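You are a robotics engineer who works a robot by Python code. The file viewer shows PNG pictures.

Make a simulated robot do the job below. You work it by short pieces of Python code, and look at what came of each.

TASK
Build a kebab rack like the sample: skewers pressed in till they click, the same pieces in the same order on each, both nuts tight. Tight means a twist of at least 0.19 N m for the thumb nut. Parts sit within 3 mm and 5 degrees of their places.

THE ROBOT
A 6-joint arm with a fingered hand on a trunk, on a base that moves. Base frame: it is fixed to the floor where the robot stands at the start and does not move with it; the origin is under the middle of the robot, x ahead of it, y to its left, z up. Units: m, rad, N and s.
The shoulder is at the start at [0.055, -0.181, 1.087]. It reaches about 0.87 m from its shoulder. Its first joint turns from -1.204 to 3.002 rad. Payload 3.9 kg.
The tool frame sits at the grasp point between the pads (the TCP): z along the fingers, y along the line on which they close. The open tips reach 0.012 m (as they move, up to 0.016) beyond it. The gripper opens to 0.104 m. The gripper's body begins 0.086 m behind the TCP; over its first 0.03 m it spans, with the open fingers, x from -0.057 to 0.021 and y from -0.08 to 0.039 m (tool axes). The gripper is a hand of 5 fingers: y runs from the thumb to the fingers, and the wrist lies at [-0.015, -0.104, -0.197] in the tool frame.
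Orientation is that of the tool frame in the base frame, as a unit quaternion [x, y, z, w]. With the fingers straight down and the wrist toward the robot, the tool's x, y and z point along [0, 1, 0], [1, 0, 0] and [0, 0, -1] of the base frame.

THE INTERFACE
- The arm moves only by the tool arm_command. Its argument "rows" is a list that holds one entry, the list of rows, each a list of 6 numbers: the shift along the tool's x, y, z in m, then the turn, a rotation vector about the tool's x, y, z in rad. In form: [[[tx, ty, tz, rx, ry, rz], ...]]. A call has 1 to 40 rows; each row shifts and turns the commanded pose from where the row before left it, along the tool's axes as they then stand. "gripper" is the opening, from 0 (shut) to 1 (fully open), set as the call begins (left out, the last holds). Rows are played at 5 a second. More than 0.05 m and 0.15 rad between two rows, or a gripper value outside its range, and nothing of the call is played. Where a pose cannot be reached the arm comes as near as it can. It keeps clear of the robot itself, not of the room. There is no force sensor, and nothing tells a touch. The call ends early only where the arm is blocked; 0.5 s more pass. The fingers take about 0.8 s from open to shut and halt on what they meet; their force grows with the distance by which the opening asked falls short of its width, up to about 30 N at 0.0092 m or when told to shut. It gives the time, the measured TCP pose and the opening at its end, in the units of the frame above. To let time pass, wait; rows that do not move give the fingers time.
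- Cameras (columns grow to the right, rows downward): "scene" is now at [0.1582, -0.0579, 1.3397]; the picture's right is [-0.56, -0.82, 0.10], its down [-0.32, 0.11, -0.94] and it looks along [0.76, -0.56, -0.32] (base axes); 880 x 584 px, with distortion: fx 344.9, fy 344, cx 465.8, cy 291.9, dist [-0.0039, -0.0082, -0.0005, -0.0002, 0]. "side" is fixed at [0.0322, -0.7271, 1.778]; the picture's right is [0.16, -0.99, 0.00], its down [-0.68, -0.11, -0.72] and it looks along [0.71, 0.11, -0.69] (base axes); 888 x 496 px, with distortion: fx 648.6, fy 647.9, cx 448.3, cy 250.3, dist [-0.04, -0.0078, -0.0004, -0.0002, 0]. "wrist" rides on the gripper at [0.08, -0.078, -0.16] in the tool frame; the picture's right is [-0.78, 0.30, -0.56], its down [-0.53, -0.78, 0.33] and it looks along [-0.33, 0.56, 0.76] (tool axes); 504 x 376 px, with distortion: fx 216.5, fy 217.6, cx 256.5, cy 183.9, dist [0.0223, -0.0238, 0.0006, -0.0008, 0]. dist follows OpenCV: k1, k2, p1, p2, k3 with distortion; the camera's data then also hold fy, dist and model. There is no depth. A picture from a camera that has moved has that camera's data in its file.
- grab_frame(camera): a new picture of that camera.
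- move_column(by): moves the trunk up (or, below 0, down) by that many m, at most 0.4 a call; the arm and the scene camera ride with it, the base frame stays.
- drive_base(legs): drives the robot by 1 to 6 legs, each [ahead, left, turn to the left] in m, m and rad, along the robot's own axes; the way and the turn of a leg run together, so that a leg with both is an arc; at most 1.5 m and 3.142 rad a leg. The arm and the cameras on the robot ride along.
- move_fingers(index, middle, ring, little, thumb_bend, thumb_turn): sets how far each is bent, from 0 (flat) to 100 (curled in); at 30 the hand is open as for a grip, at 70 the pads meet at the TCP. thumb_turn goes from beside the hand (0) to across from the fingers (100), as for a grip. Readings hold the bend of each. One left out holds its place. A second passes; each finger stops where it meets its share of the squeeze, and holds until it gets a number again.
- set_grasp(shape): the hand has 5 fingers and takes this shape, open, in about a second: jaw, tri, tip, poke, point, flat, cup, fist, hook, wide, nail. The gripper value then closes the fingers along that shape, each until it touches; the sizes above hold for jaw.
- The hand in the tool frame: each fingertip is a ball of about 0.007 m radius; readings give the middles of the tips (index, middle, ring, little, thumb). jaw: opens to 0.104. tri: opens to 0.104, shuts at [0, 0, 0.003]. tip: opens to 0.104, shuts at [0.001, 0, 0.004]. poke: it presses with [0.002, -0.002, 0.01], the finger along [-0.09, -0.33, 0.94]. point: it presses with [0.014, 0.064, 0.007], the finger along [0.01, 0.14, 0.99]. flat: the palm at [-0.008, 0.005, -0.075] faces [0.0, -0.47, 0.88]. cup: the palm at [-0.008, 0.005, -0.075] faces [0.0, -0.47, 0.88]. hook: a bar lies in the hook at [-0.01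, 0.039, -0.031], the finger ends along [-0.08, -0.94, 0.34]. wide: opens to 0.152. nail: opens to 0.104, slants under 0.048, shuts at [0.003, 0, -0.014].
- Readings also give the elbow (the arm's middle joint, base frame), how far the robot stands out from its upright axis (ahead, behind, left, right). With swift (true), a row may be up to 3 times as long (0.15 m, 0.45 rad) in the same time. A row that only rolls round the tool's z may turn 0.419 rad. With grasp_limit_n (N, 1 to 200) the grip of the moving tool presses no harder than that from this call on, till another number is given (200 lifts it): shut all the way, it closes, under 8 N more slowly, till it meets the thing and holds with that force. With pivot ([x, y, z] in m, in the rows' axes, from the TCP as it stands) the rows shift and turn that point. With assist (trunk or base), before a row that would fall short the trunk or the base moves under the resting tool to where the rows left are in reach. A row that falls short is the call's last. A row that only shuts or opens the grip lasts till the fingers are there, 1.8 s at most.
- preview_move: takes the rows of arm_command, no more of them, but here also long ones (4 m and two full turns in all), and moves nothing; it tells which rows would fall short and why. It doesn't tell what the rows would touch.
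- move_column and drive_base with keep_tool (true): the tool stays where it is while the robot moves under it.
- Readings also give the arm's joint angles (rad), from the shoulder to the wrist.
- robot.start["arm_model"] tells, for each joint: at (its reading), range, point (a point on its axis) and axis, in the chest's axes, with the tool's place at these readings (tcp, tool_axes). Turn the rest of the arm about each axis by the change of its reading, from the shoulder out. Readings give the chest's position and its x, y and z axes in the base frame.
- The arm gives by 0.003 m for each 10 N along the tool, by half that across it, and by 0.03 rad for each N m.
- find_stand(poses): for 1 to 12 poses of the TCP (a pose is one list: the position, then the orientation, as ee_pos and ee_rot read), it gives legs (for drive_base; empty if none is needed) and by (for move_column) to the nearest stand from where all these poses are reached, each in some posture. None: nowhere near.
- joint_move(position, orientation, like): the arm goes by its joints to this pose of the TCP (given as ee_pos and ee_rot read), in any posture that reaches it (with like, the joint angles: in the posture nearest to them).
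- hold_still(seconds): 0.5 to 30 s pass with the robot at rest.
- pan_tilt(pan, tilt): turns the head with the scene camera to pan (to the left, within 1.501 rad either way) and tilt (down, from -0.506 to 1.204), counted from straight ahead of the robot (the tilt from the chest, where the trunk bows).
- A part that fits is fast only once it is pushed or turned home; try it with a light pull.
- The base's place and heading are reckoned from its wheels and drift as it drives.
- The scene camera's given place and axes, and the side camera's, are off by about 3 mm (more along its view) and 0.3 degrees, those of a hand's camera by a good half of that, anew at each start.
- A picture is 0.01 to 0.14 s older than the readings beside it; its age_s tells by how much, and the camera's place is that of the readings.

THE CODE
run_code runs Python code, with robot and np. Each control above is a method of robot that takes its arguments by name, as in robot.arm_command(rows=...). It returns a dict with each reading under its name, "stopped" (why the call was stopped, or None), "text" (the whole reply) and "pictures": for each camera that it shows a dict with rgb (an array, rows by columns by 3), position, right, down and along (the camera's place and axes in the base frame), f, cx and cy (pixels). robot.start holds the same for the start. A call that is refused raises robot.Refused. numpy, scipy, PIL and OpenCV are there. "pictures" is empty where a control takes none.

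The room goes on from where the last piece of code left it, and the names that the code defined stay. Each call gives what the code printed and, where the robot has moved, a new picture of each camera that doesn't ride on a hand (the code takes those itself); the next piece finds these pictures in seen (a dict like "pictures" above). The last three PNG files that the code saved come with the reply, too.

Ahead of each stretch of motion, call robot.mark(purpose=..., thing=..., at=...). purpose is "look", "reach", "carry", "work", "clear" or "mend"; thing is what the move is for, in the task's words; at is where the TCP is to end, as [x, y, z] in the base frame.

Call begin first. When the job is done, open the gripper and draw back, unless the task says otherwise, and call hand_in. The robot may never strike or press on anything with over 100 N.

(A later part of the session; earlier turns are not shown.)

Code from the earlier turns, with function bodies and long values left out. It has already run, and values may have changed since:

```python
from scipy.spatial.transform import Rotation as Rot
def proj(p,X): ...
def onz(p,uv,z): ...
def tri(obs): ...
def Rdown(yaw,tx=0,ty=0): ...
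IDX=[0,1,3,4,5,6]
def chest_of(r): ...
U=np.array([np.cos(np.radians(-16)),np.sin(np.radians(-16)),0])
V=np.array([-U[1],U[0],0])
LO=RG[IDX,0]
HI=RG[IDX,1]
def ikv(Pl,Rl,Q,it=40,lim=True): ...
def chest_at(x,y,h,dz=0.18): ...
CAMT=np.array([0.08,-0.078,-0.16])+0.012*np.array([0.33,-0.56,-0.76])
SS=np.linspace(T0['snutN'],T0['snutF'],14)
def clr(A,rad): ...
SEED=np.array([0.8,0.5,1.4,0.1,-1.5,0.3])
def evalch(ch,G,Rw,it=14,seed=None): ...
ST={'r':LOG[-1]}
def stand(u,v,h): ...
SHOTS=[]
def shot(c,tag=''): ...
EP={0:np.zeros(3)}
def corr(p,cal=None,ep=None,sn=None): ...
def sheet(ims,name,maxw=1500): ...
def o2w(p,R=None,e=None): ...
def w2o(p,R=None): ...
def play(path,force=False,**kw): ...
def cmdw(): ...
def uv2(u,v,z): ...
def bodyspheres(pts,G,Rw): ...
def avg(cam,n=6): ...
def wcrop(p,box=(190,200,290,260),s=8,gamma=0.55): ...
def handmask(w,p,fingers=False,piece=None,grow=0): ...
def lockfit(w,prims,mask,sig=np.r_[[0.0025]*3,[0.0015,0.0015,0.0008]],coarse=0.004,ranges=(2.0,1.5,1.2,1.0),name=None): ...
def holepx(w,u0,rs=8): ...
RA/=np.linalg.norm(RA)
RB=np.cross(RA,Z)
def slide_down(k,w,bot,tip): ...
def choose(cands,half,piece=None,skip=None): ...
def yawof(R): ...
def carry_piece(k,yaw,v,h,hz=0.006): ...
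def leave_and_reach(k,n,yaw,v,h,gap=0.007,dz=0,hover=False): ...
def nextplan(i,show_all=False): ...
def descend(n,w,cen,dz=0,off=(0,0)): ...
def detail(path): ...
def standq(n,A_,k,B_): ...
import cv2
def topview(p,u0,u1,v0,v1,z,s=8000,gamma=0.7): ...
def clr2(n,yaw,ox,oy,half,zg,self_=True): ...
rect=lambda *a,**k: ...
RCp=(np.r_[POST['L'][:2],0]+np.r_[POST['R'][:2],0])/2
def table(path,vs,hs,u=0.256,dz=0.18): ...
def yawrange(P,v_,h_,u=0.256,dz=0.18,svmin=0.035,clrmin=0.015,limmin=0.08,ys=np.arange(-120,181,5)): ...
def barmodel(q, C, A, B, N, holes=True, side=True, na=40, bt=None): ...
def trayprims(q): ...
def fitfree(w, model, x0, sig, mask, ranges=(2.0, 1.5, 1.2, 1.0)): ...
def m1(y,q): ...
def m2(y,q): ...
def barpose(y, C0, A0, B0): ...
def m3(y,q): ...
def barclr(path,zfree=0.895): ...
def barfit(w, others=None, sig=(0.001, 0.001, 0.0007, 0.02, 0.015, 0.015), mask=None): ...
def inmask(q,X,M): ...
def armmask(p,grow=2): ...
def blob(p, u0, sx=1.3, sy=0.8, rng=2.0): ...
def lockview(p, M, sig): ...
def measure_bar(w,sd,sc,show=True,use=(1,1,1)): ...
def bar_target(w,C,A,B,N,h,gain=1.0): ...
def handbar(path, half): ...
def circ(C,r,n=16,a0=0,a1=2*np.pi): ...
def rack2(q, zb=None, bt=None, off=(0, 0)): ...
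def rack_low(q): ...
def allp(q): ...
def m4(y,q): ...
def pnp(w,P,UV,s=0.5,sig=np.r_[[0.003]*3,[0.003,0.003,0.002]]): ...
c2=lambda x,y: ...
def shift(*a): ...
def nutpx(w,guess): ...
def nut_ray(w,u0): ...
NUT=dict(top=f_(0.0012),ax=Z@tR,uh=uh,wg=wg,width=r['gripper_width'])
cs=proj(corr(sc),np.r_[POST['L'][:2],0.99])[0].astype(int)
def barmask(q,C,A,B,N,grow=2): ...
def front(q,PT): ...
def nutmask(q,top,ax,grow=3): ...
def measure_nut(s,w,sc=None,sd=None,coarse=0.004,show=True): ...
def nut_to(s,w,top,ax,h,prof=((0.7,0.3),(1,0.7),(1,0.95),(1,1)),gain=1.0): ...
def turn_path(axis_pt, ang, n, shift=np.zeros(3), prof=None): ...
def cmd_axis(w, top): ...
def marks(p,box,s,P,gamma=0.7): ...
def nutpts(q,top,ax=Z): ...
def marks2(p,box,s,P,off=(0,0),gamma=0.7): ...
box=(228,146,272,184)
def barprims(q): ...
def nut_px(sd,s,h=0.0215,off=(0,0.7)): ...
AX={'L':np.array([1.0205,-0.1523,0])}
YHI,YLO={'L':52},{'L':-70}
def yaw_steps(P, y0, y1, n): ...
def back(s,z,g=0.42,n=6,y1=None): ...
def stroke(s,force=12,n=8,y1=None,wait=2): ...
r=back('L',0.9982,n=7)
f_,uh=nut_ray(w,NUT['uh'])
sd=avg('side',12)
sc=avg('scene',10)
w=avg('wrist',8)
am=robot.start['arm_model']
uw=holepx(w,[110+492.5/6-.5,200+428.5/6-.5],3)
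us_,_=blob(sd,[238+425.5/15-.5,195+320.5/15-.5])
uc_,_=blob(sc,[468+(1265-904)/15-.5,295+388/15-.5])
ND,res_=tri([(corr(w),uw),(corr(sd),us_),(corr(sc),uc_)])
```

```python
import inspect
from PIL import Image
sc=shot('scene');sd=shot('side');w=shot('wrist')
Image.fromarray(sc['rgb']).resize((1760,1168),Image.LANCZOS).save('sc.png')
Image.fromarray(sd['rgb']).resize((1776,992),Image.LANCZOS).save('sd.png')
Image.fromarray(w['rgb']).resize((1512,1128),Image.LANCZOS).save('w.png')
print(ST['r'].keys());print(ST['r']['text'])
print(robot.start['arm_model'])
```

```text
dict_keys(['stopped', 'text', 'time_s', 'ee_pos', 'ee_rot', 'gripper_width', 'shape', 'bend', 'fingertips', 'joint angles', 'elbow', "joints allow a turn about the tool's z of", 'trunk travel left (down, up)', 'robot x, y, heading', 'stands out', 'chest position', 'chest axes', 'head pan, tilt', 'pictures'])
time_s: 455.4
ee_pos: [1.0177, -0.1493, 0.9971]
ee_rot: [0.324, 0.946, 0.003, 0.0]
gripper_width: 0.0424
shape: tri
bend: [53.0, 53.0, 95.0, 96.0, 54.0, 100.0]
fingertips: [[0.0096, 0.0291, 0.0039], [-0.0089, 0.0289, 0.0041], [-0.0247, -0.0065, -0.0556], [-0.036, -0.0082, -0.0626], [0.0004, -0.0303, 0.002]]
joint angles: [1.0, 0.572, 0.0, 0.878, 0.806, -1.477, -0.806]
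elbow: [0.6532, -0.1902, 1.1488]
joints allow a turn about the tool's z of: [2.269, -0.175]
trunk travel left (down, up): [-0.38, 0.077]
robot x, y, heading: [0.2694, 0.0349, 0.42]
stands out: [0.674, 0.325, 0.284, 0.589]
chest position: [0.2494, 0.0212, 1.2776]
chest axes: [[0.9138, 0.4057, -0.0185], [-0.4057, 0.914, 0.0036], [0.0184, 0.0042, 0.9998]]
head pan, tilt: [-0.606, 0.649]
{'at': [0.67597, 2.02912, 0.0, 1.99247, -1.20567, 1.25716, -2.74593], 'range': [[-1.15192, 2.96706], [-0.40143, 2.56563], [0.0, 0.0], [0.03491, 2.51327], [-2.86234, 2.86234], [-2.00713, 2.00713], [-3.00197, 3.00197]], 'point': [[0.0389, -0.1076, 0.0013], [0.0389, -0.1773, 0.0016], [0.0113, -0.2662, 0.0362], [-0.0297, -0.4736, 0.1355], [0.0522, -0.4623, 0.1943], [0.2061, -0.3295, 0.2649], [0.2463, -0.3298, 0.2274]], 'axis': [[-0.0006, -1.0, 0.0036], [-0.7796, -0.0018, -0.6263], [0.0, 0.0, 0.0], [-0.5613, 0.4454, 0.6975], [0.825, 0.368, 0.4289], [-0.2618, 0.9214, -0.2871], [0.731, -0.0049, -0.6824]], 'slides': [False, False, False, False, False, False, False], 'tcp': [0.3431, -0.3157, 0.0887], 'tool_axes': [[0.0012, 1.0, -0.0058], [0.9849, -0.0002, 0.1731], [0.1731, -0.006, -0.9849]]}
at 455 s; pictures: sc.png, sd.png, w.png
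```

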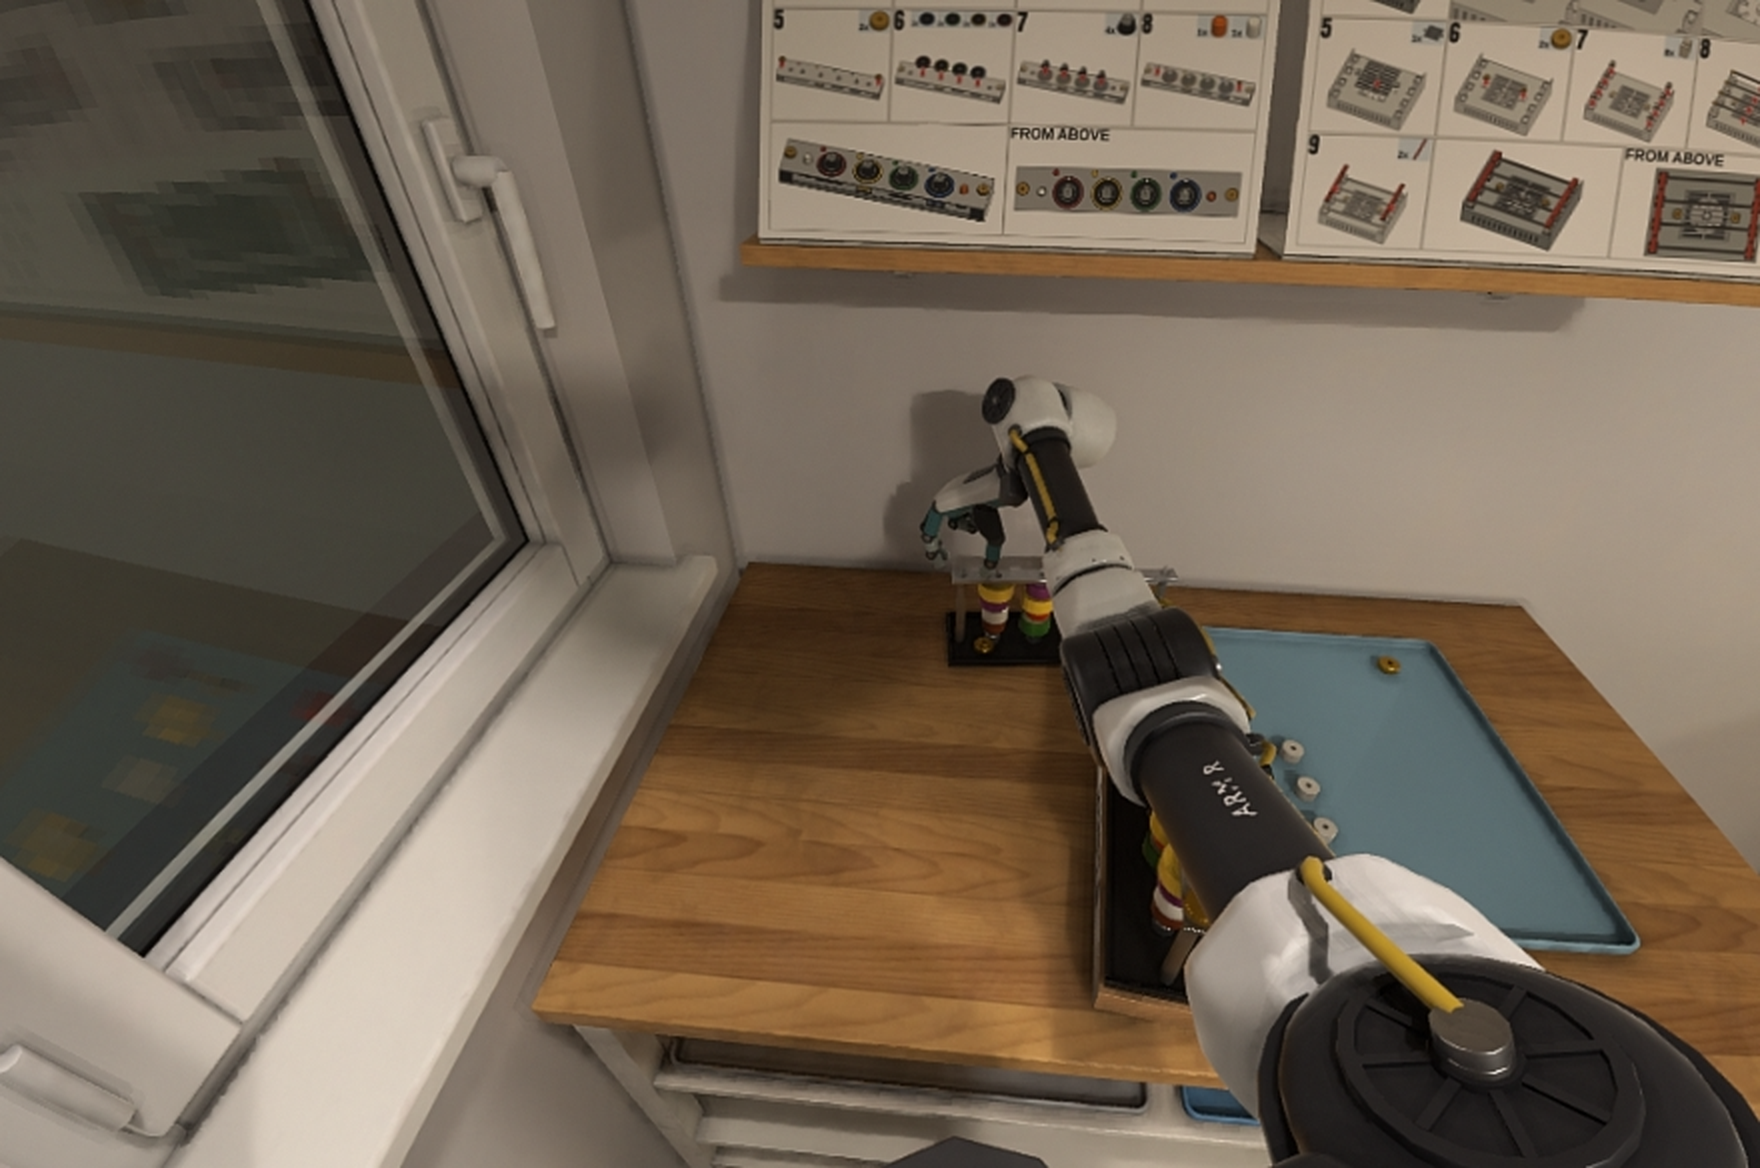

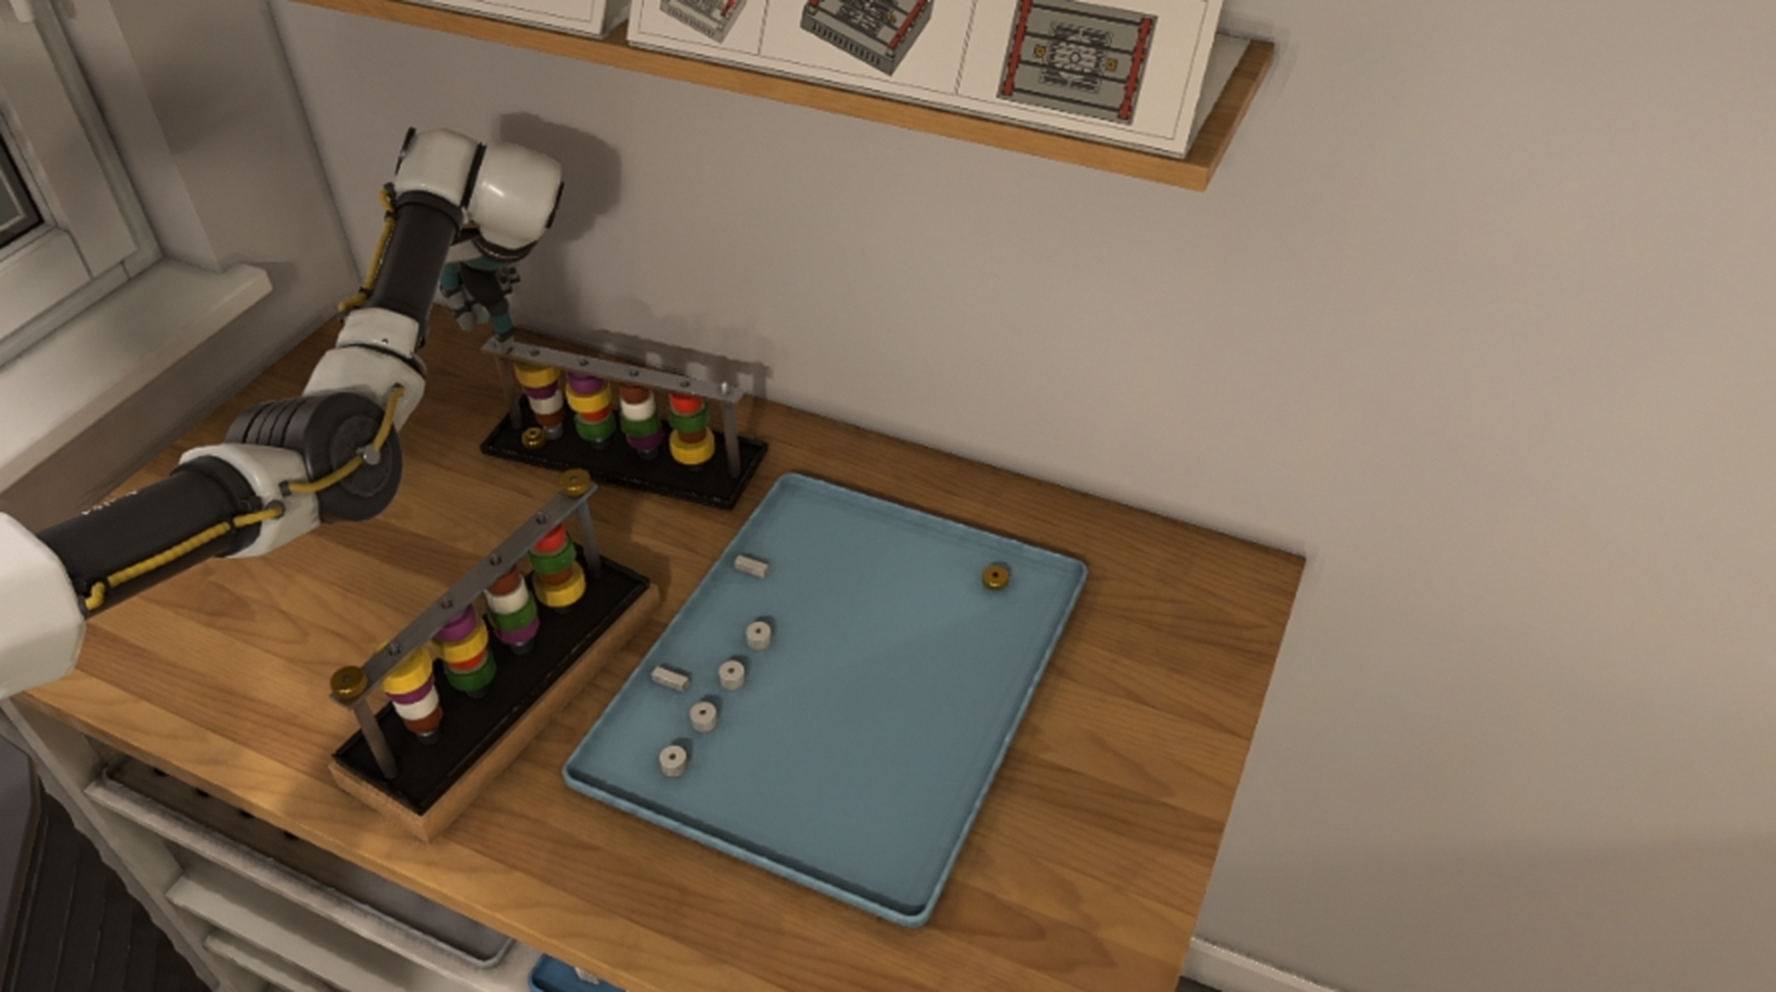

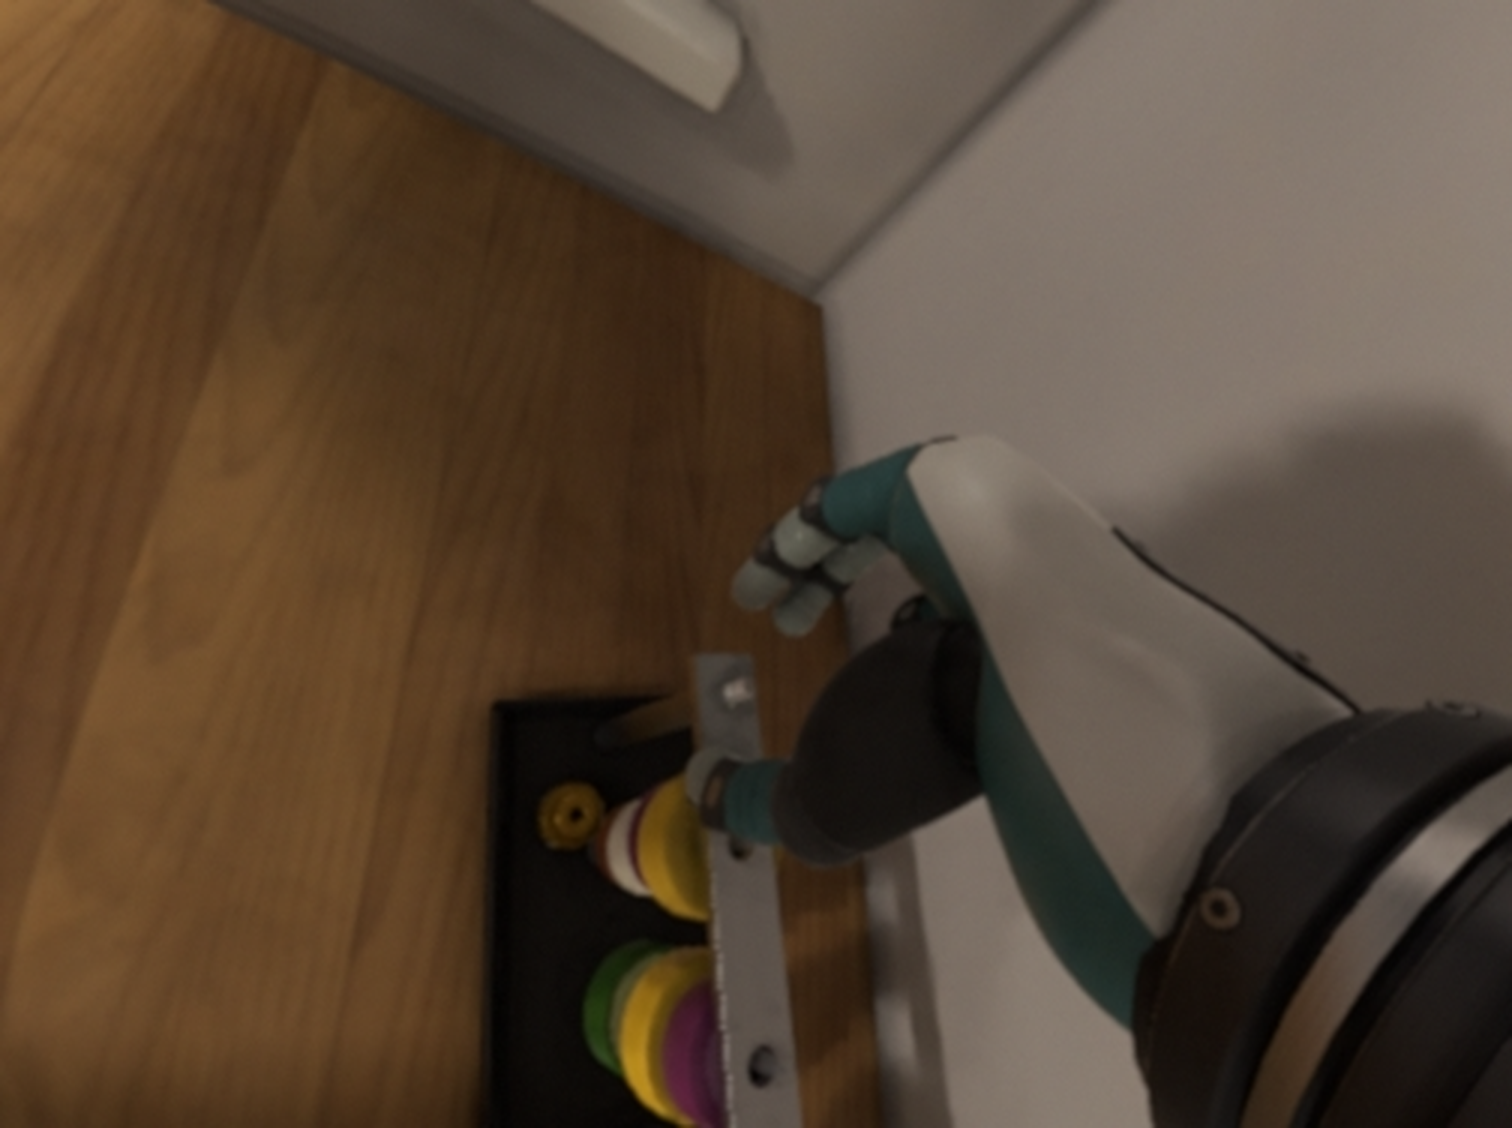

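```python
print(LO,HI,SEED,IDX,CAMT,ND,SS.shape)
c=corr(sc)
for px in [(534,1010),(700,1033),(900,1055),(1150,1085),(690,660),(740,565)]:
    X=onz(c,(px[0]/2,px[1]/2),0.862);print(px,round(X@U,3),round(X@V,3))
x0,y0,x1,y1=250,470,640,584
Image.fromarray(wcrop(sc,(x0,y0,x1,y1),4,0.8)).save('a.png')
```

```text
[-1.1519 -0.4014  0.0349 -2.8623 -2.0071 -3.002 ] [2.9671 2.5656 2.5133 2.8623 2.0071 3.002 ] [ 0.8  0.5  1.4  0.1 -1.5  0.3] [0, 1, 3, 4, 5, 6] [ 0.084  -0.0847 -0.1691] [ 1.0001 -0.1793  0.8781] (14, 3)
(534, 1010) 0.537 0.459
(700, 1033) 0.535 0.315
(900, 1055) 0.535 0.152
(1150, 1085) 0.533 -0.045
(690, 660) 0.952 0.481
(740, 565) 1.161 0.481
at 455 s; pictures: a.png
```

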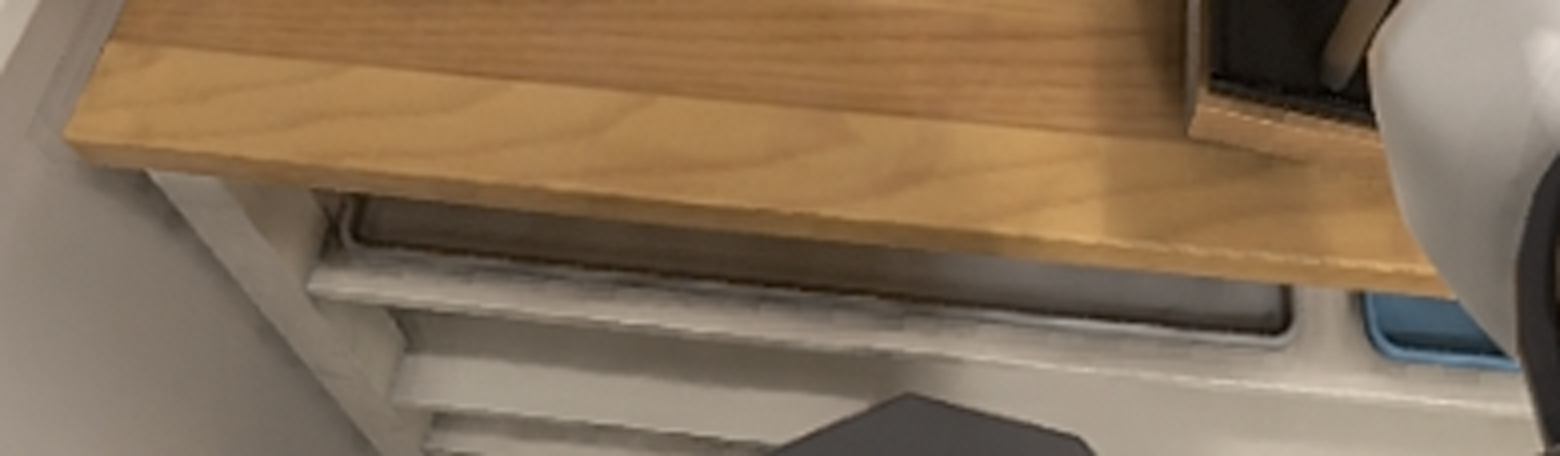

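```python
PK=np.array([ND[0],ND[1],0.876]);RPK=Rdown(-99+3,0,45)
seeds=[np.array(ST['r']['joint angles'])[IDX],SEED,np.array([0.8,0.5,1.4,-1.5,1.2,0]),np.array([0.8,0.5,1.4,1.5,-1.2,0]),np.array([0.8,0.5,1.4,1.5,1.2,0]),np.array([0.8,0.5,1.4,-1.5,-1.2,0]),np.array([0.8,0.5,1.4,0,-1.2,2.5]),np.array([0.8,0.5,1.4,0,-1.2,-2.5]),np.array([0.3,0.8,1.8,0,1.2,2.5]),np.array([0.3,0.8,1.8,0,1.2,-2.5])]
def sols(ch,P,R):
    Q,e,pts,sv=ikv(np.tile((P-ch[0])@ch[1],(len(seeds),1)),np.tile(ch[1].T@R,(len(seeds),1,1)),np.array(seeds),60)
    pw=pts@ch[1].T+ch[0];out=[]
    for i in np.where(e<5e-4)[0]:
        if any(np.abs(Q[i]-o[0]).max()<0.05 for o in out): continue
        out.append((Q[i],sv[i],np.minimum(Q[i]-LO,HI-Q[i]).min(),pw[i]))
    return out
def uvz(X): X=np.array(X);return np.stack([X@U,X@V,X[...,2]],-1)
for (u_,v_,h_) in [(0.251,0.108,40),(0.251,0.15,30),(0.251,0.15,16),(0.2,0.15,16),(0.2,0.15,30)]:
  for dz in (0.18,0.1,0.0):
    tg=stand(u_,v_,h_);ch=chest_at(tg[0],tg[1],np.degrees(tg[2]),dz)
    for Q,sv,m,pw in sols(ch,PK,RPK):
        c=clr(*bodyspheres(pw[None],PK[None],RPK[None]))[0]
        print((u_,v_,h_,dz),Q.round(2),'sv',round(sv,3),'lim',round(m,2),'clr',round(c,3),'elbow',uvz(pw[2]).round(2),'wr',uvz(pw[4]).round(2))
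```

```text
(0.251, 0.108, 40, 0.18) [ 0.54  0.2   0.95 -0.79 -1.23  2.47] sv 0.077 lim 0.53 clr -0.003 elbow [0.57 0.05 1.01] wr [0.84 0.18 1.  ]
(0.251, 0.108, 40, 0.18) [ 0.52  0.4   1.24  2.59  1.39 -0.91] sv 0.091 lim 0.27 clr -0.019 elbow [ 0.6  -0.01  1.02] wr [0.84 0.18 1.  ]
(0.251, 0.108, 40, 0.1) [ 0.51  0.23  1.26 -0.71 -1.44  2.27] sv 0.096 lim 0.57 clr -0.018 elbow [0.58 0.04 0.93] wr [0.84 0.18 1.  ]
(0.251, 0.108, 40, 0.1) [ 0.5   0.49  1.51  2.69  1.61 -1.03] sv 0.096 lim 0.17 clr -0.034 elbow [ 0.62 -0.03  0.95] wr [0.84 0.18 1.  ]
(0.251, 0.108, 40, 0.0) [ 0.55  0.29  1.54 -0.65 -1.68  2.05] sv 0.103 lim 0.33 clr -0.107 elbow [0.62 0.05 0.84] wr [0.84 0.18 1.  ]
(0.251, 0.108, 40, 0.0) [ 0.54  0.62  1.75  2.8   1.86 -1.16] sv 0.079 lim 0.06 clr -0.068 elbow [ 0.66 -0.04  0.88] wr [0.84 0.18 1.  ]
(0.251, 0.15, 30, 0.18) [ 0.63  0.09  0.83 -0.89 -1.11  2.44] sv 0.069 lim 0.49 clr -0.003 elbow [0.56 0.08 1.02] wr [0.84 0.18 1.  ]
(0.251, 0.15, 30, 0.18) [ 0.6   0.26  1.16  2.51  1.27 -1.  ] sv 0.086 lim 0.35 clr -0.003 elbow [0.57 0.02 1.03] wr [0.84 0.18 1.  ]
(0.251, 0.15, 30, 0.1) [ 0.59  0.1   1.17 -0.8  -1.31  2.2 ] sv 0.091 lim 0.5 clr -0.009 elbow [0.56 0.08 0.94] wr [0.84 0.18 1.  ]
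(0.251, 0.15, 30, 0.1) [ 0.57  0.32  1.45  2.6   1.49 -1.15] sv 0.099 lim 0.26 clr -0.003 elbow [0.59 0.01 0.94] wr [0.84 0.18 1.  ]
(0.251, 0.15, 30, 0.0) [ 0.63  0.11  1.46 -0.75 -1.55  1.96] sv 0.105 lim 0.46 clr -0.101 elbow [0.6  0.09 0.84] wr [0.84 0.18 1.  ]
(0.251, 0.15, 30, 0.0) [ 0.61  0.41  1.71  2.68  1.75 -1.31] sv 0.089 lim 0.18 clr -0.084 elbow [0.63 0.   0.86] wr [0.84 0.18 1.  ]
(0.251, 0.15, 16, 0.18) [ 0.88 -0.12  0.35 -1.16 -0.95  2.62] sv 0.033 lim 0.28 clr -0.003 elbow [0.56 0.09 1.09] wr [0.84 0.18 1.  ]
(0.251, 0.15, 16, 0.18) [ 0.81 -0.02  0.82  2.28  1.09 -0.98] sv 0.051 lim 0.38 clr -0.003 elbow [0.56 0.05 1.07] wr [0.84 0.18 1.  ]
(0.251, 0.15, 16, 0.1) [ 0.76 -0.16  0.85 -1.   -1.15  2.24] sv 0.072 lim 0.24 clr -0.003 elbow [0.55 0.1  0.98] wr [0.84 0.18 1.  ]
(0.251, 0.15, 16, 0.1) [ 0.73 -0.01  1.22  2.38  1.3  -1.23] sv 0.087 lim 0.39 clr -0.003 elbow [0.56 0.05 0.96] wr [0.84 0.18 1.  ]
(0.251, 0.15, 16, 0.0) [ 0.76 -0.21  1.2  -0.95 -1.37  1.95] sv 0.094 lim 0.2 clr -0.067 elbow [0.57 0.12 0.88] wr [0.84 0.18 1.  ]
(0.251, 0.15, 16, 0.0) [ 0.74 -0.01  1.54  2.41  1.54 -1.45] sv 0.101 lim 0.39 clr -0.078 elbow [0.59 0.06 0.87] wr [0.84 0.18 1.  ]
(0.2, 0.15, 16, 0.1) [ 1.02 -0.11  0.36 -1.05 -1.01  2.46] sv 0.033 lim 0.29 clr -0.003 elbow [0.55 0.1  1.05] wr [0.84 0.18 1.  ]
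(0.2, 0.15, 16, 0.1) [ 0.96  0.01  0.8   2.36  1.16 -1.1 ] sv 0.051 lim 0.41 clr -0.003 elbow [0.56 0.06 1.03] wr [0.84 0.18 1.  ]
(0.2, 0.15, 16, 0.0) [ 0.92 -0.15  0.9  -0.91 -1.28  2.07] sv 0.078 lim 0.25 clr -0.028 elbow [0.56 0.11 0.92] wr [0.84 0.18 1.  ]
(0.2, 0.15, 16, 0.0) [ 0.89  0.02  1.25  2.44  1.44 -1.36] sv 0.091 lim 0.42 clr -0.038 elbow [0.57 0.06 0.91] wr [0.84 0.18 1.  ]
(0.2, 0.15, 30, 0.18) [ 0.9   0.13  0.31 -1.   -0.93  2.64] sv 0.027 lim 0.27 clr -0.003 elbow [0.56 0.1  1.09] wr [0.84 0.18 1.  ]
(0.2, 0.15, 30, 0.18) [ 0.83  0.26  0.75  2.44  1.09 -0.92] sv 0.048 lim 0.42 clr -0.003 elbow [0.57 0.05 1.08] wr [0.84 0.18 1.  ]
(0.2, 0.15, 30, 0.1) [ 0.76  0.13  0.86 -0.8  -1.19  2.28] sv 0.073 lim 0.53 clr -0.003 elbow [0.55 0.09 0.98] wr [0.84 0.18 1.  ]
(0.2, 0.15, 30, 0.1) [ 0.74  0.32  1.16  2.58  1.35 -1.12] sv 0.088 lim 0.28 clr -0.003 elbow [0.57 0.03 0.98] wr [0.84 0.18 1.  ]
(0.2, 0.15, 30, 0.0) [ 0.76  0.15  1.22 -0.72 -1.44  2.02] sv 0.096 lim 0.55 clr -0.07 elbow [0.58 0.1  0.87] wr [0.84 0.18 1.  ]
(0.2, 0.15, 30, 0.0) [ 0.74  0.4   1.47  2.67  1.61 -1.3 ] sv 0.099 lim 0.19 clr -0.059 elbow [0.6  0.02 0.89] wr [0.84 0.18 1.  ]
at 455 s; pictures: none, as the robot has not moved
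```

```python
TZ=0.862;UE=0.535
def dtable(X):
    X=np.array(X);du=np.maximum(UE-X@U,0);dz=X[...,2]-TZ
    return np.where((du==0)&(dz<0),dz,np.hypot(du,np.maximum(dz,0)))
def dsill(X):
    return 0.457-np.array(X)@V
def dsample(A):
    d=A[...,None,:]-SS;d[...,2]=np.maximum(d[...,2],0);return np.linalg.norm(d,axis=-1).min(-1)-0.012
def bodyclr(pw,P,R):
    A,rad=bodyspheres(pw[None],P[None],R[None]);A=A[0]
    return (dtable(A)-rad)[:-3].min(),(dsample(A)-rad).min(),(dsill(A)-rad).min()
res=[]
for (u_,v_,h_) in [(0.251,0.108,40),(0.15,0.108,40),(0.05,0.108,40),(0.15,0.108,60),(0.05,0.108,20),(-0.05,0.108,40)]:
  for dz in (0.18,0.05):
    tg=stand(u_,v_,h_);ch=chest_at(tg[0],tg[1],np.degrees(tg[2]),dz)
    for vv in (0.2,0.3,0.37):
      for az in (-20,0,20,40):
        P=uv2(0.62,vv,0.878);R=Rdown(az-16+90,0,-75)
        for Q,sv,m,pw in sols(ch,P,R):
            b=bodyclr(pw,P,R)
            if min(b)>0.005 and sv>0.035 and m>0.1: res.append(((u_,v_,h_,dz),vv,az,Q.round(2),round(sv,3),round(m,2),np.round(b,3),uvz(pw[2]).round(2),uvz(pw[4]).round(2)))
for r_ in res: print(*r_)
```

```text
0 [-0.4  -0.25  2.07  0.07 -0.29 -1.71] 0.049 0.15 [0.05  0.17  0.192] [ 0.15 -0.03  0.97] [0.43 0.1  0.94]
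(0.15, 0.108, 40, 0.18) 0.2 20 [-0.45  0.16  2.16  0.74 -0.4  -2.01] 0.051 0.35 [0.033 0.097 0.219] [ 0.22 -0.14  0.97] [0.48 0.04 0.94]
(0.15, 0.108, 40, 0.18) 0.3 20 [-0.23 -0.18  2.03  0.59 -0.57 -2.19] 0.064 0.22 [0.033 0.174 0.119] [ 0.2  -0.01  0.95] [0.48 0.14 0.94]
(0.15, 0.108, 40, 0.05) 0.3 20 [-0.2   0.4   2.26 -2.64  0.63  1.67] 0.062 0.22 [0.033 0.125 0.119] [ 0.36 -0.13  0.84] [0.48 0.14 0.94]
(0.15, 0.108, 40, 0.05) 0.37 20 [-0.08  0.03  2.12 -2.66  0.72  1.32] 0.065 0.2 [0.033 0.193 0.049] [ 0.31 -0.01  0.81] [0.48 0.21 0.94]
(0.05, 0.108, 40, 0.18) 0.2 -20 [-0.11  0.17  1.93  2.5   0.62  2.54] 0.065 0.36 [0.061 0.229 0.168] [ 0.21 -0.08  0.95] [0.41 0.17 0.94]
(0.05, 0.108, 40, 0.18) 0.2 0 [-0.18  0.03  1.82 -0.13 -0.27 -1.25] 0.035 0.44 [0.05  0.17  0.192] [ 0.16 -0.05  0.95] [0.43 0.1  0.94]
(0.05, 0.108, 40, 0.18) 0.2 20 [-0.22  0.38  1.94  0.89 -0.36 -1.94] 0.041 0.57 [0.033 0.097 0.219] [ 0.23 -0.15  0.97] [0.48 0.04 0.94]
(0.05, 0.108, 40, 0.18) 0.3 -20 [ 0.1  -0.2   1.34 -1.58 -0.43  0.04] 0.036 0.2 [0.061 0.32  0.068] [0.18 0.06 0.96] [0.41 0.27 0.94]
(0.05, 0.108, 40, 0.18) 0.3 -20 [ 0.07 -0.09  1.73  2.32  0.56  2.46] 0.054 0.31 [0.061 0.313 0.068] [0.2  0.03 0.95] [0.41 0.27 0.94]
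(0.05, 0.108, 40, 0.18) 0.3 20 [-0.01  0.06  1.8   0.69 -0.51 -2.04] 0.055 0.46 [0.033 0.174 0.119] [ 0.21 -0.03  0.94] [0.48 0.14 0.94]
(0.05, 0.108, 40, 0.18) 0.37 20 [ 0.13 -0.1   1.65  0.58 -0.51 -2.09] 0.056 0.3 [0.033 0.236 0.049] [0.21 0.05 0.95] [0.48 0.21 0.94]
(0.05, 0.108, 40, 0.05) 0.2 -20 [-0.08 -0.27  2.11 -0.67 -0.67 -1.07] 0.054 0.13 [0.061 0.229 0.168] [0.14 0.06 0.83] [0.41 0.17 0.94]
(0.05, 0.108, 40, 0.05) 0.2 0 [-0.19  0.06  2.28 -0.05 -0.72 -1.31] 0.074 0.23 [0.05  0.17  0.192] [ 0.19 -0.04  0.82] [0.43 0.1  0.94]
(0.05, 0.108, 40, 0.05) 0.2 20 [-0.33  0.61  2.29  0.41 -0.47 -1.23] 0.057 0.22 [0.033 0.097 0.219] [ 0.28 -0.19  0.88] [0.48 0.04 0.94]
(0.05, 0.108, 40, 0.05) 0.3 -20 [ 0.07 -0.1   2.12  2.6   0.86  2.08] 0.077 0.26 [0.061 0.302 0.068] [0.22 0.05 0.82] [0.41 0.27 0.94]
(0.05, 0.108, 40, 0.05) 0.3 20 [-0.01  0.06  2.2   0.43 -0.85 -1.71] 0.076 0.32 [0.033 0.174 0.119] [ 0.23 -0.01  0.81] [0.48 0.14 0.94]
(0.05, 0.108, 40, 0.05) 0.3 20 [ 0.    0.54  1.95 -2.35  0.53  1.52] 0.042 0.51 [0.033 0.142 0.119] [ 0.33 -0.12  0.86] [0.48 0.14 0.94]
(0.05, 0.108, 40, 0.05) 0.37 20 [ 0.14 -0.18  2.05  0.31 -0.89 -1.86] 0.085 0.22 [0.033 0.236 0.049] [0.22 0.09 0.83] [0.48 0.21 0.94]
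(0.05, 0.108, 40, 0.05) 0.37 20 [ 0.15  0.26  1.84 -2.47  0.64  1.36] 0.053 0.39 [0.033 0.184 0.049] [ 0.31 -0.02  0.83] [0.48 0.21 0.94]
(0.15, 0.108, 60, 0.18) 0.2 -20 [-0.51  0.02  1.89 -1.47 -0.72  0.23] 0.057 0.42 [0.061 0.229 0.168] [ 0.25 -0.09  0.97] [0.41 0.17 0.94]
(0.15, 0.108, 60, 0.18) 0.2 0 [-0.68  0.33  1.94 -1.5  -0.51  0.5 ] 0.039 0.47 [0.05  0.17  0.192] [ 0.32 -0.18  1.02] [0.43 0.1  0.94]
(0.15, 0.108, 60, 0.18) 0.2 20 [-0.83  0.79  1.9  -1.82 -0.48  1.14] 0.046 0.33 [0.006 0.072 0.219] [ 0.45 -0.22  1.1 ] [0.48 0.04 0.94]
(0.15, 0.108, 60, 0.18) 0.3 -20 [-0.24 -0.16  1.7  -1.56 -0.71  0.12] 0.058 0.24 [0.061 0.286 0.068] [0.25 0.01 0.95] [0.41 0.27 0.94]
(0.15, 0.108, 60, 0.18) 0.3 -20 [-0.27 -0.04  2.1   2.07  0.84  2.75] 0.064 0.25 [0.061 0.254 0.068] [ 0.27 -0.02  0.95] [0.41 0.27 0.94]
(0.15, 0.108, 60, 0.18) 0.3 0 [-0.4   0.28  2.17  2.42  0.66  2.72] 0.066 0.28 [0.05  0.165 0.092] [ 0.35 -0.11  0.97] [0.43 0.2  0.94]
(0.15, 0.108, 60, 0.18) 0.3 20 [-0.5   0.64  2.16  2.6   0.42  2.86] 0.051 0.14 [0.013 0.079 0.119] [ 0.44 -0.16  1.03] [0.48 0.14 0.94]
(0.15, 0.108, 60, 0.18) 0.37 0 [-0.22  0.11  2.03  2.45  0.61  2.53] 0.064 0.41 [0.05  0.203 0.022] [ 0.33 -0.03  0.95] [0.43 0.27 0.94]
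(0.15, 0.108, 60, 0.18) 0.37 20 [-0.28 -0.04  1.92 -0.12 -0.27 -1.33] 0.038 0.36 [0.033 0.236 0.049] [ 0.27 -0.02  0.95] [0.48 0.21 0.94]
(0.15, 0.108, 60, 0.05) 0.2 -20 [-0.55 -0.17  2.37 -1.12 -0.74 -0.45] 0.044 0.14 [0.061 0.229 0.168] [ 0.21 -0.05  0.85] [0.41 0.17 0.94]
(0.15, 0.108, 60, 0.05) 0.37 20 [-0.28 -0.08  2.39 -0.04 -0.73 -1.46] 0.066 0.12 [0.033 0.236 0.049] [0.27 0.01 0.82] [0.48 0.21 0.94]
(0.05, 0.108, 20, 0.18) 0.2 0 [ 0.02 -0.29  1.75  0.47 -0.53 -2.18] 0.061 0.11 [0.05  0.17  0.192] [0.13 0.04 0.96] [0.43 0.1  0.94]
(0.05, 0.108, 20, 0.18) 0.2 20 [ 0.08 -0.02  1.76  0.98 -0.8  -2.39] 0.065 0.38 [0.033 0.097 0.219] [ 0.17 -0.04  0.95] [0.48 0.04 0.94]
(0.05, 0.108, 20, 0.18) 0.2 20 [ 0.11  0.09  1.35 -1.66  0.68  0.22] 0.053 0.49 [0.033 0.097 0.219] [ 0.19 -0.07  0.95] [0.48 0.04 0.94]
(0.05, 0.108, 20, 0.18) 0.3 20 [ 0.2  -0.28  1.58  0.77 -0.77 -2.47] 0.068 0.13 [0.033 0.174 0.119] [0.18 0.05 0.97] [0.48 0.14 0.94]
(0.05, 0.108, 20, 0.18) 0.3 20 [ 0.22 -0.12  1.21 -1.83  0.61  0.18] 0.046 0.28 [0.033 0.174 0.119] [0.2  0.01 0.96] [0.48 0.14 0.94]
(0.05, 0.108, 20, 0.18) 0.37 20 [ 0.32 -0.25  1.03 -1.85  0.52  0.07] 0.039 0.15 [0.033 0.236 0.049] [0.22 0.06 0.98] [0.48 0.21 0.94]
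(0.05, 0.108, 20, 0.05) 0.2 0 [ 0.04  0.06  2.   -2.64  0.71  1.33] 0.064 0.22 [0.05  0.17  0.192] [ 0.2  -0.06  0.82] [0.43 0.1  0.94]
(0.05, 0.108, 20, 0.05) 0.2 20 [ 0.08 -0.09  2.16  0.71 -1.1  -2.04] 0.074 0.31 [0.033 0.097 0.219] [ 0.19 -0.01  0.82] [0.48 0.04 0.94]
(0.05, 0.108, 20, 0.05) 0.2 20 [ 0.1   0.23  1.82 -2.01  0.8   0.89] 0.059 0.64 [0.033 0.097 0.219] [ 0.24 -0.1   0.83] [0.48 0.04 0.94]
(0.05, 0.108, 20, 0.05) 0.3 20 [ 0.2  -0.1   1.72 -2.29  0.86  0.83] 0.066 0.31 [0.033 0.174 0.119] [0.23 0.01 0.83] [0.48 0.14 0.94]
(0.05, 0.108, 20, 0.05) 0.37 20 [ 0.26 -0.28  1.58 -2.43  0.81  0.76] 0.064 0.12 [0.033 0.236 0.049] [0.22 0.07 0.84] [0.48 0.21 0.94]
(-0.05, 0.108, 40, 0.18) 0.2 -20 [0.12 0.32 1.63 2.63 0.55 2.57] 0.06 0.23 [0.061 0.229 0.168] [ 0.2  -0.06  0.97] [0.41 0.17 0.94]
(-0.05, 0.108, 40, 0.18) 0.2 20 [ 0.08  0.46  1.23 -1.08  0.46  0.03] 0.046 0.86 [0.033 0.097 0.219] [ 0.21 -0.11  0.98] [0.48 0.04 0.94]
(-0.05, 0.108, 40, 0.18) 0.3 -20 [0.32 0.08 1.43 2.42 0.52 2.54] 0.051 0.44 [0.061 0.315 0.068] [0.19 0.04 0.97] [0.41 0.27 0.94]
(-0.05, 0.108, 40, 0.18) 0.3 20 [ 0.24  0.23  1.5   0.97 -0.49 -2.17] 0.044 0.63 [0.033 0.174 0.119] [ 0.21 -0.02  0.97] [0.48 0.14 0.94]
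(-0.05, 0.108, 40, 0.18) 0.3 20 [ 0.27  0.27  1.08 -1.34  0.43  0.11] 0.038 0.67 [0.033 0.174 0.119] [ 0.22 -0.02  0.98] [0.48 0.14 0.94]
(-0.05, 0.108, 40, 0.18) 0.37 20 [ 0.38  0.08  1.33  0.86 -0.47 -2.21] 0.044 0.48 [0.033 0.236 0.049] [0.21 0.05 0.98] [0.48 0.21 0.94]
(-0.05, 0.108, 40, 0.05) 0.2 -20 [ 0.12  0.05  1.86 -0.56 -0.72 -0.84] 0.061 0.46 [0.061 0.229 0.168] [0.17 0.02 0.82] [0.41 0.17 0.94]
(-0.05, 0.108, 40, 0.05) 0.2 0 [ 0.01  0.33  2.01  0.06 -0.64 -1.12] 0.084 0.51 [0.05  0.17  0.192] [ 0.19 -0.07  0.83] [0.43 0.1  0.94]
(-0.05, 0.108, 40, 0.05) 0.2 20 [-0.08  0.72  2.02  0.78 -0.44 -1.44] 0.052 0.49 [0.033 0.097 0.219] [ 0.25 -0.17  0.9 ] [0.48 0.04 0.94]
(-0.05, 0.108, 40, 0.05) 0.3 -20 [ 0.31 -0.17  1.6  -0.82 -0.64 -0.78] 0.049 0.23 [0.061 0.32  0.068] [0.16 0.12 0.84] [0.41 0.27 0.94]
(-0.05, 0.108, 40, 0.05) 0.3 -20 [0.29 0.15 1.84 2.74 0.86 2.22] 0.084 0.12 [0.061 0.288 0.068] [0.23 0.03 0.84] [0.41 0.27 0.94]
(-0.05, 0.108, 40, 0.05) 0.3 0 [ 0.23 -0.01  1.83 -0.06 -0.68 -1.37] 0.076 0.39 [0.05  0.247 0.092] [0.18 0.06 0.83] [0.43 0.2  0.94]
(-0.05, 0.108, 40, 0.05) 0.3 20 [ 0.2   0.29  1.91  0.63 -0.74 -1.68] 0.072 0.61 [0.033 0.174 0.119] [ 0.23 -0.02  0.84] [0.48 0.14 0.94]
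(-0.05, 0.108, 40, 0.05) 0.3 20 [ 0.22  0.53  1.57 -1.95  0.51  1.07] 0.038 0.91 [0.033 0.174 0.119] [ 0.28 -0.08  0.87] [0.48 0.14 0.94]
(-0.05, 0.108, 40, 0.05) 0.37 0 [ 0.36 -0.17  1.64 -0.21 -0.61 -1.37] 0.061 0.23 [0.05  0.308 0.022] [0.17 0.13 0.85] [0.43 0.27 0.94]
(-0.05, 0.108, 40, 0.05) 0.37 20 [ 0.34  0.07  1.76  0.5  -0.78 -1.78] 0.077 0.48 [0.033 0.236 0.049] [0.22 0.06 0.84] [0.48 0.21 0.94]
(-0.05, 0.108, 40, 0.05) 0.37 20 [ 0.36  0.33  1.47 -2.15  0.57  1.07] 0.043 0.71 [0.033 0.216 0.049] [ 0.27 -0.    0.86] [0.48 0.21 0.94]
at 455 s; pictures: none, as the robot has not moved
```

```python
ims=[];cand=[p for p in SHOTS if p['cam']=='side']
print(len(cand))
seenk=set()
for p in cand[::-1]:
    r_=p['read'];tp,tR=o2w(np.array(r_['ee_pos']),Rot.from_quat(r_['ee_rot']).as_matrix(),EP[p['epoch']])
    key=(int(yawof(tR)//25),int(tp[1]//0.2))
    if key in seenk: continue
    seenk.add(key)
    X=tp+np.array([[0.08,-0.078,-0.16],CAMT,[0,0,0],[-0.015,-0.104,-0.197]])@tR.T
    uv=proj(corr(p),X);c0=uv[0]*0.7+uv[2]*0.3
    x0=int(np.clip(c0[0]-60,0,768));y0=int(np.clip(c0[1]-60,0,376))
    im=marks(p,(x0,y0,x0+120,y0+120),4,X);cv2.putText(im,f"{p['i']} yaw {yawof(tR):.0f} {r_['shape']}",(5,18),0,0.6,(255,255,0),1);ims.append(im)
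    if len(ims)>=12: break
sheet(ims,'a.png',1960)
```

```text
172
at 455 s; pictures: a.png
```

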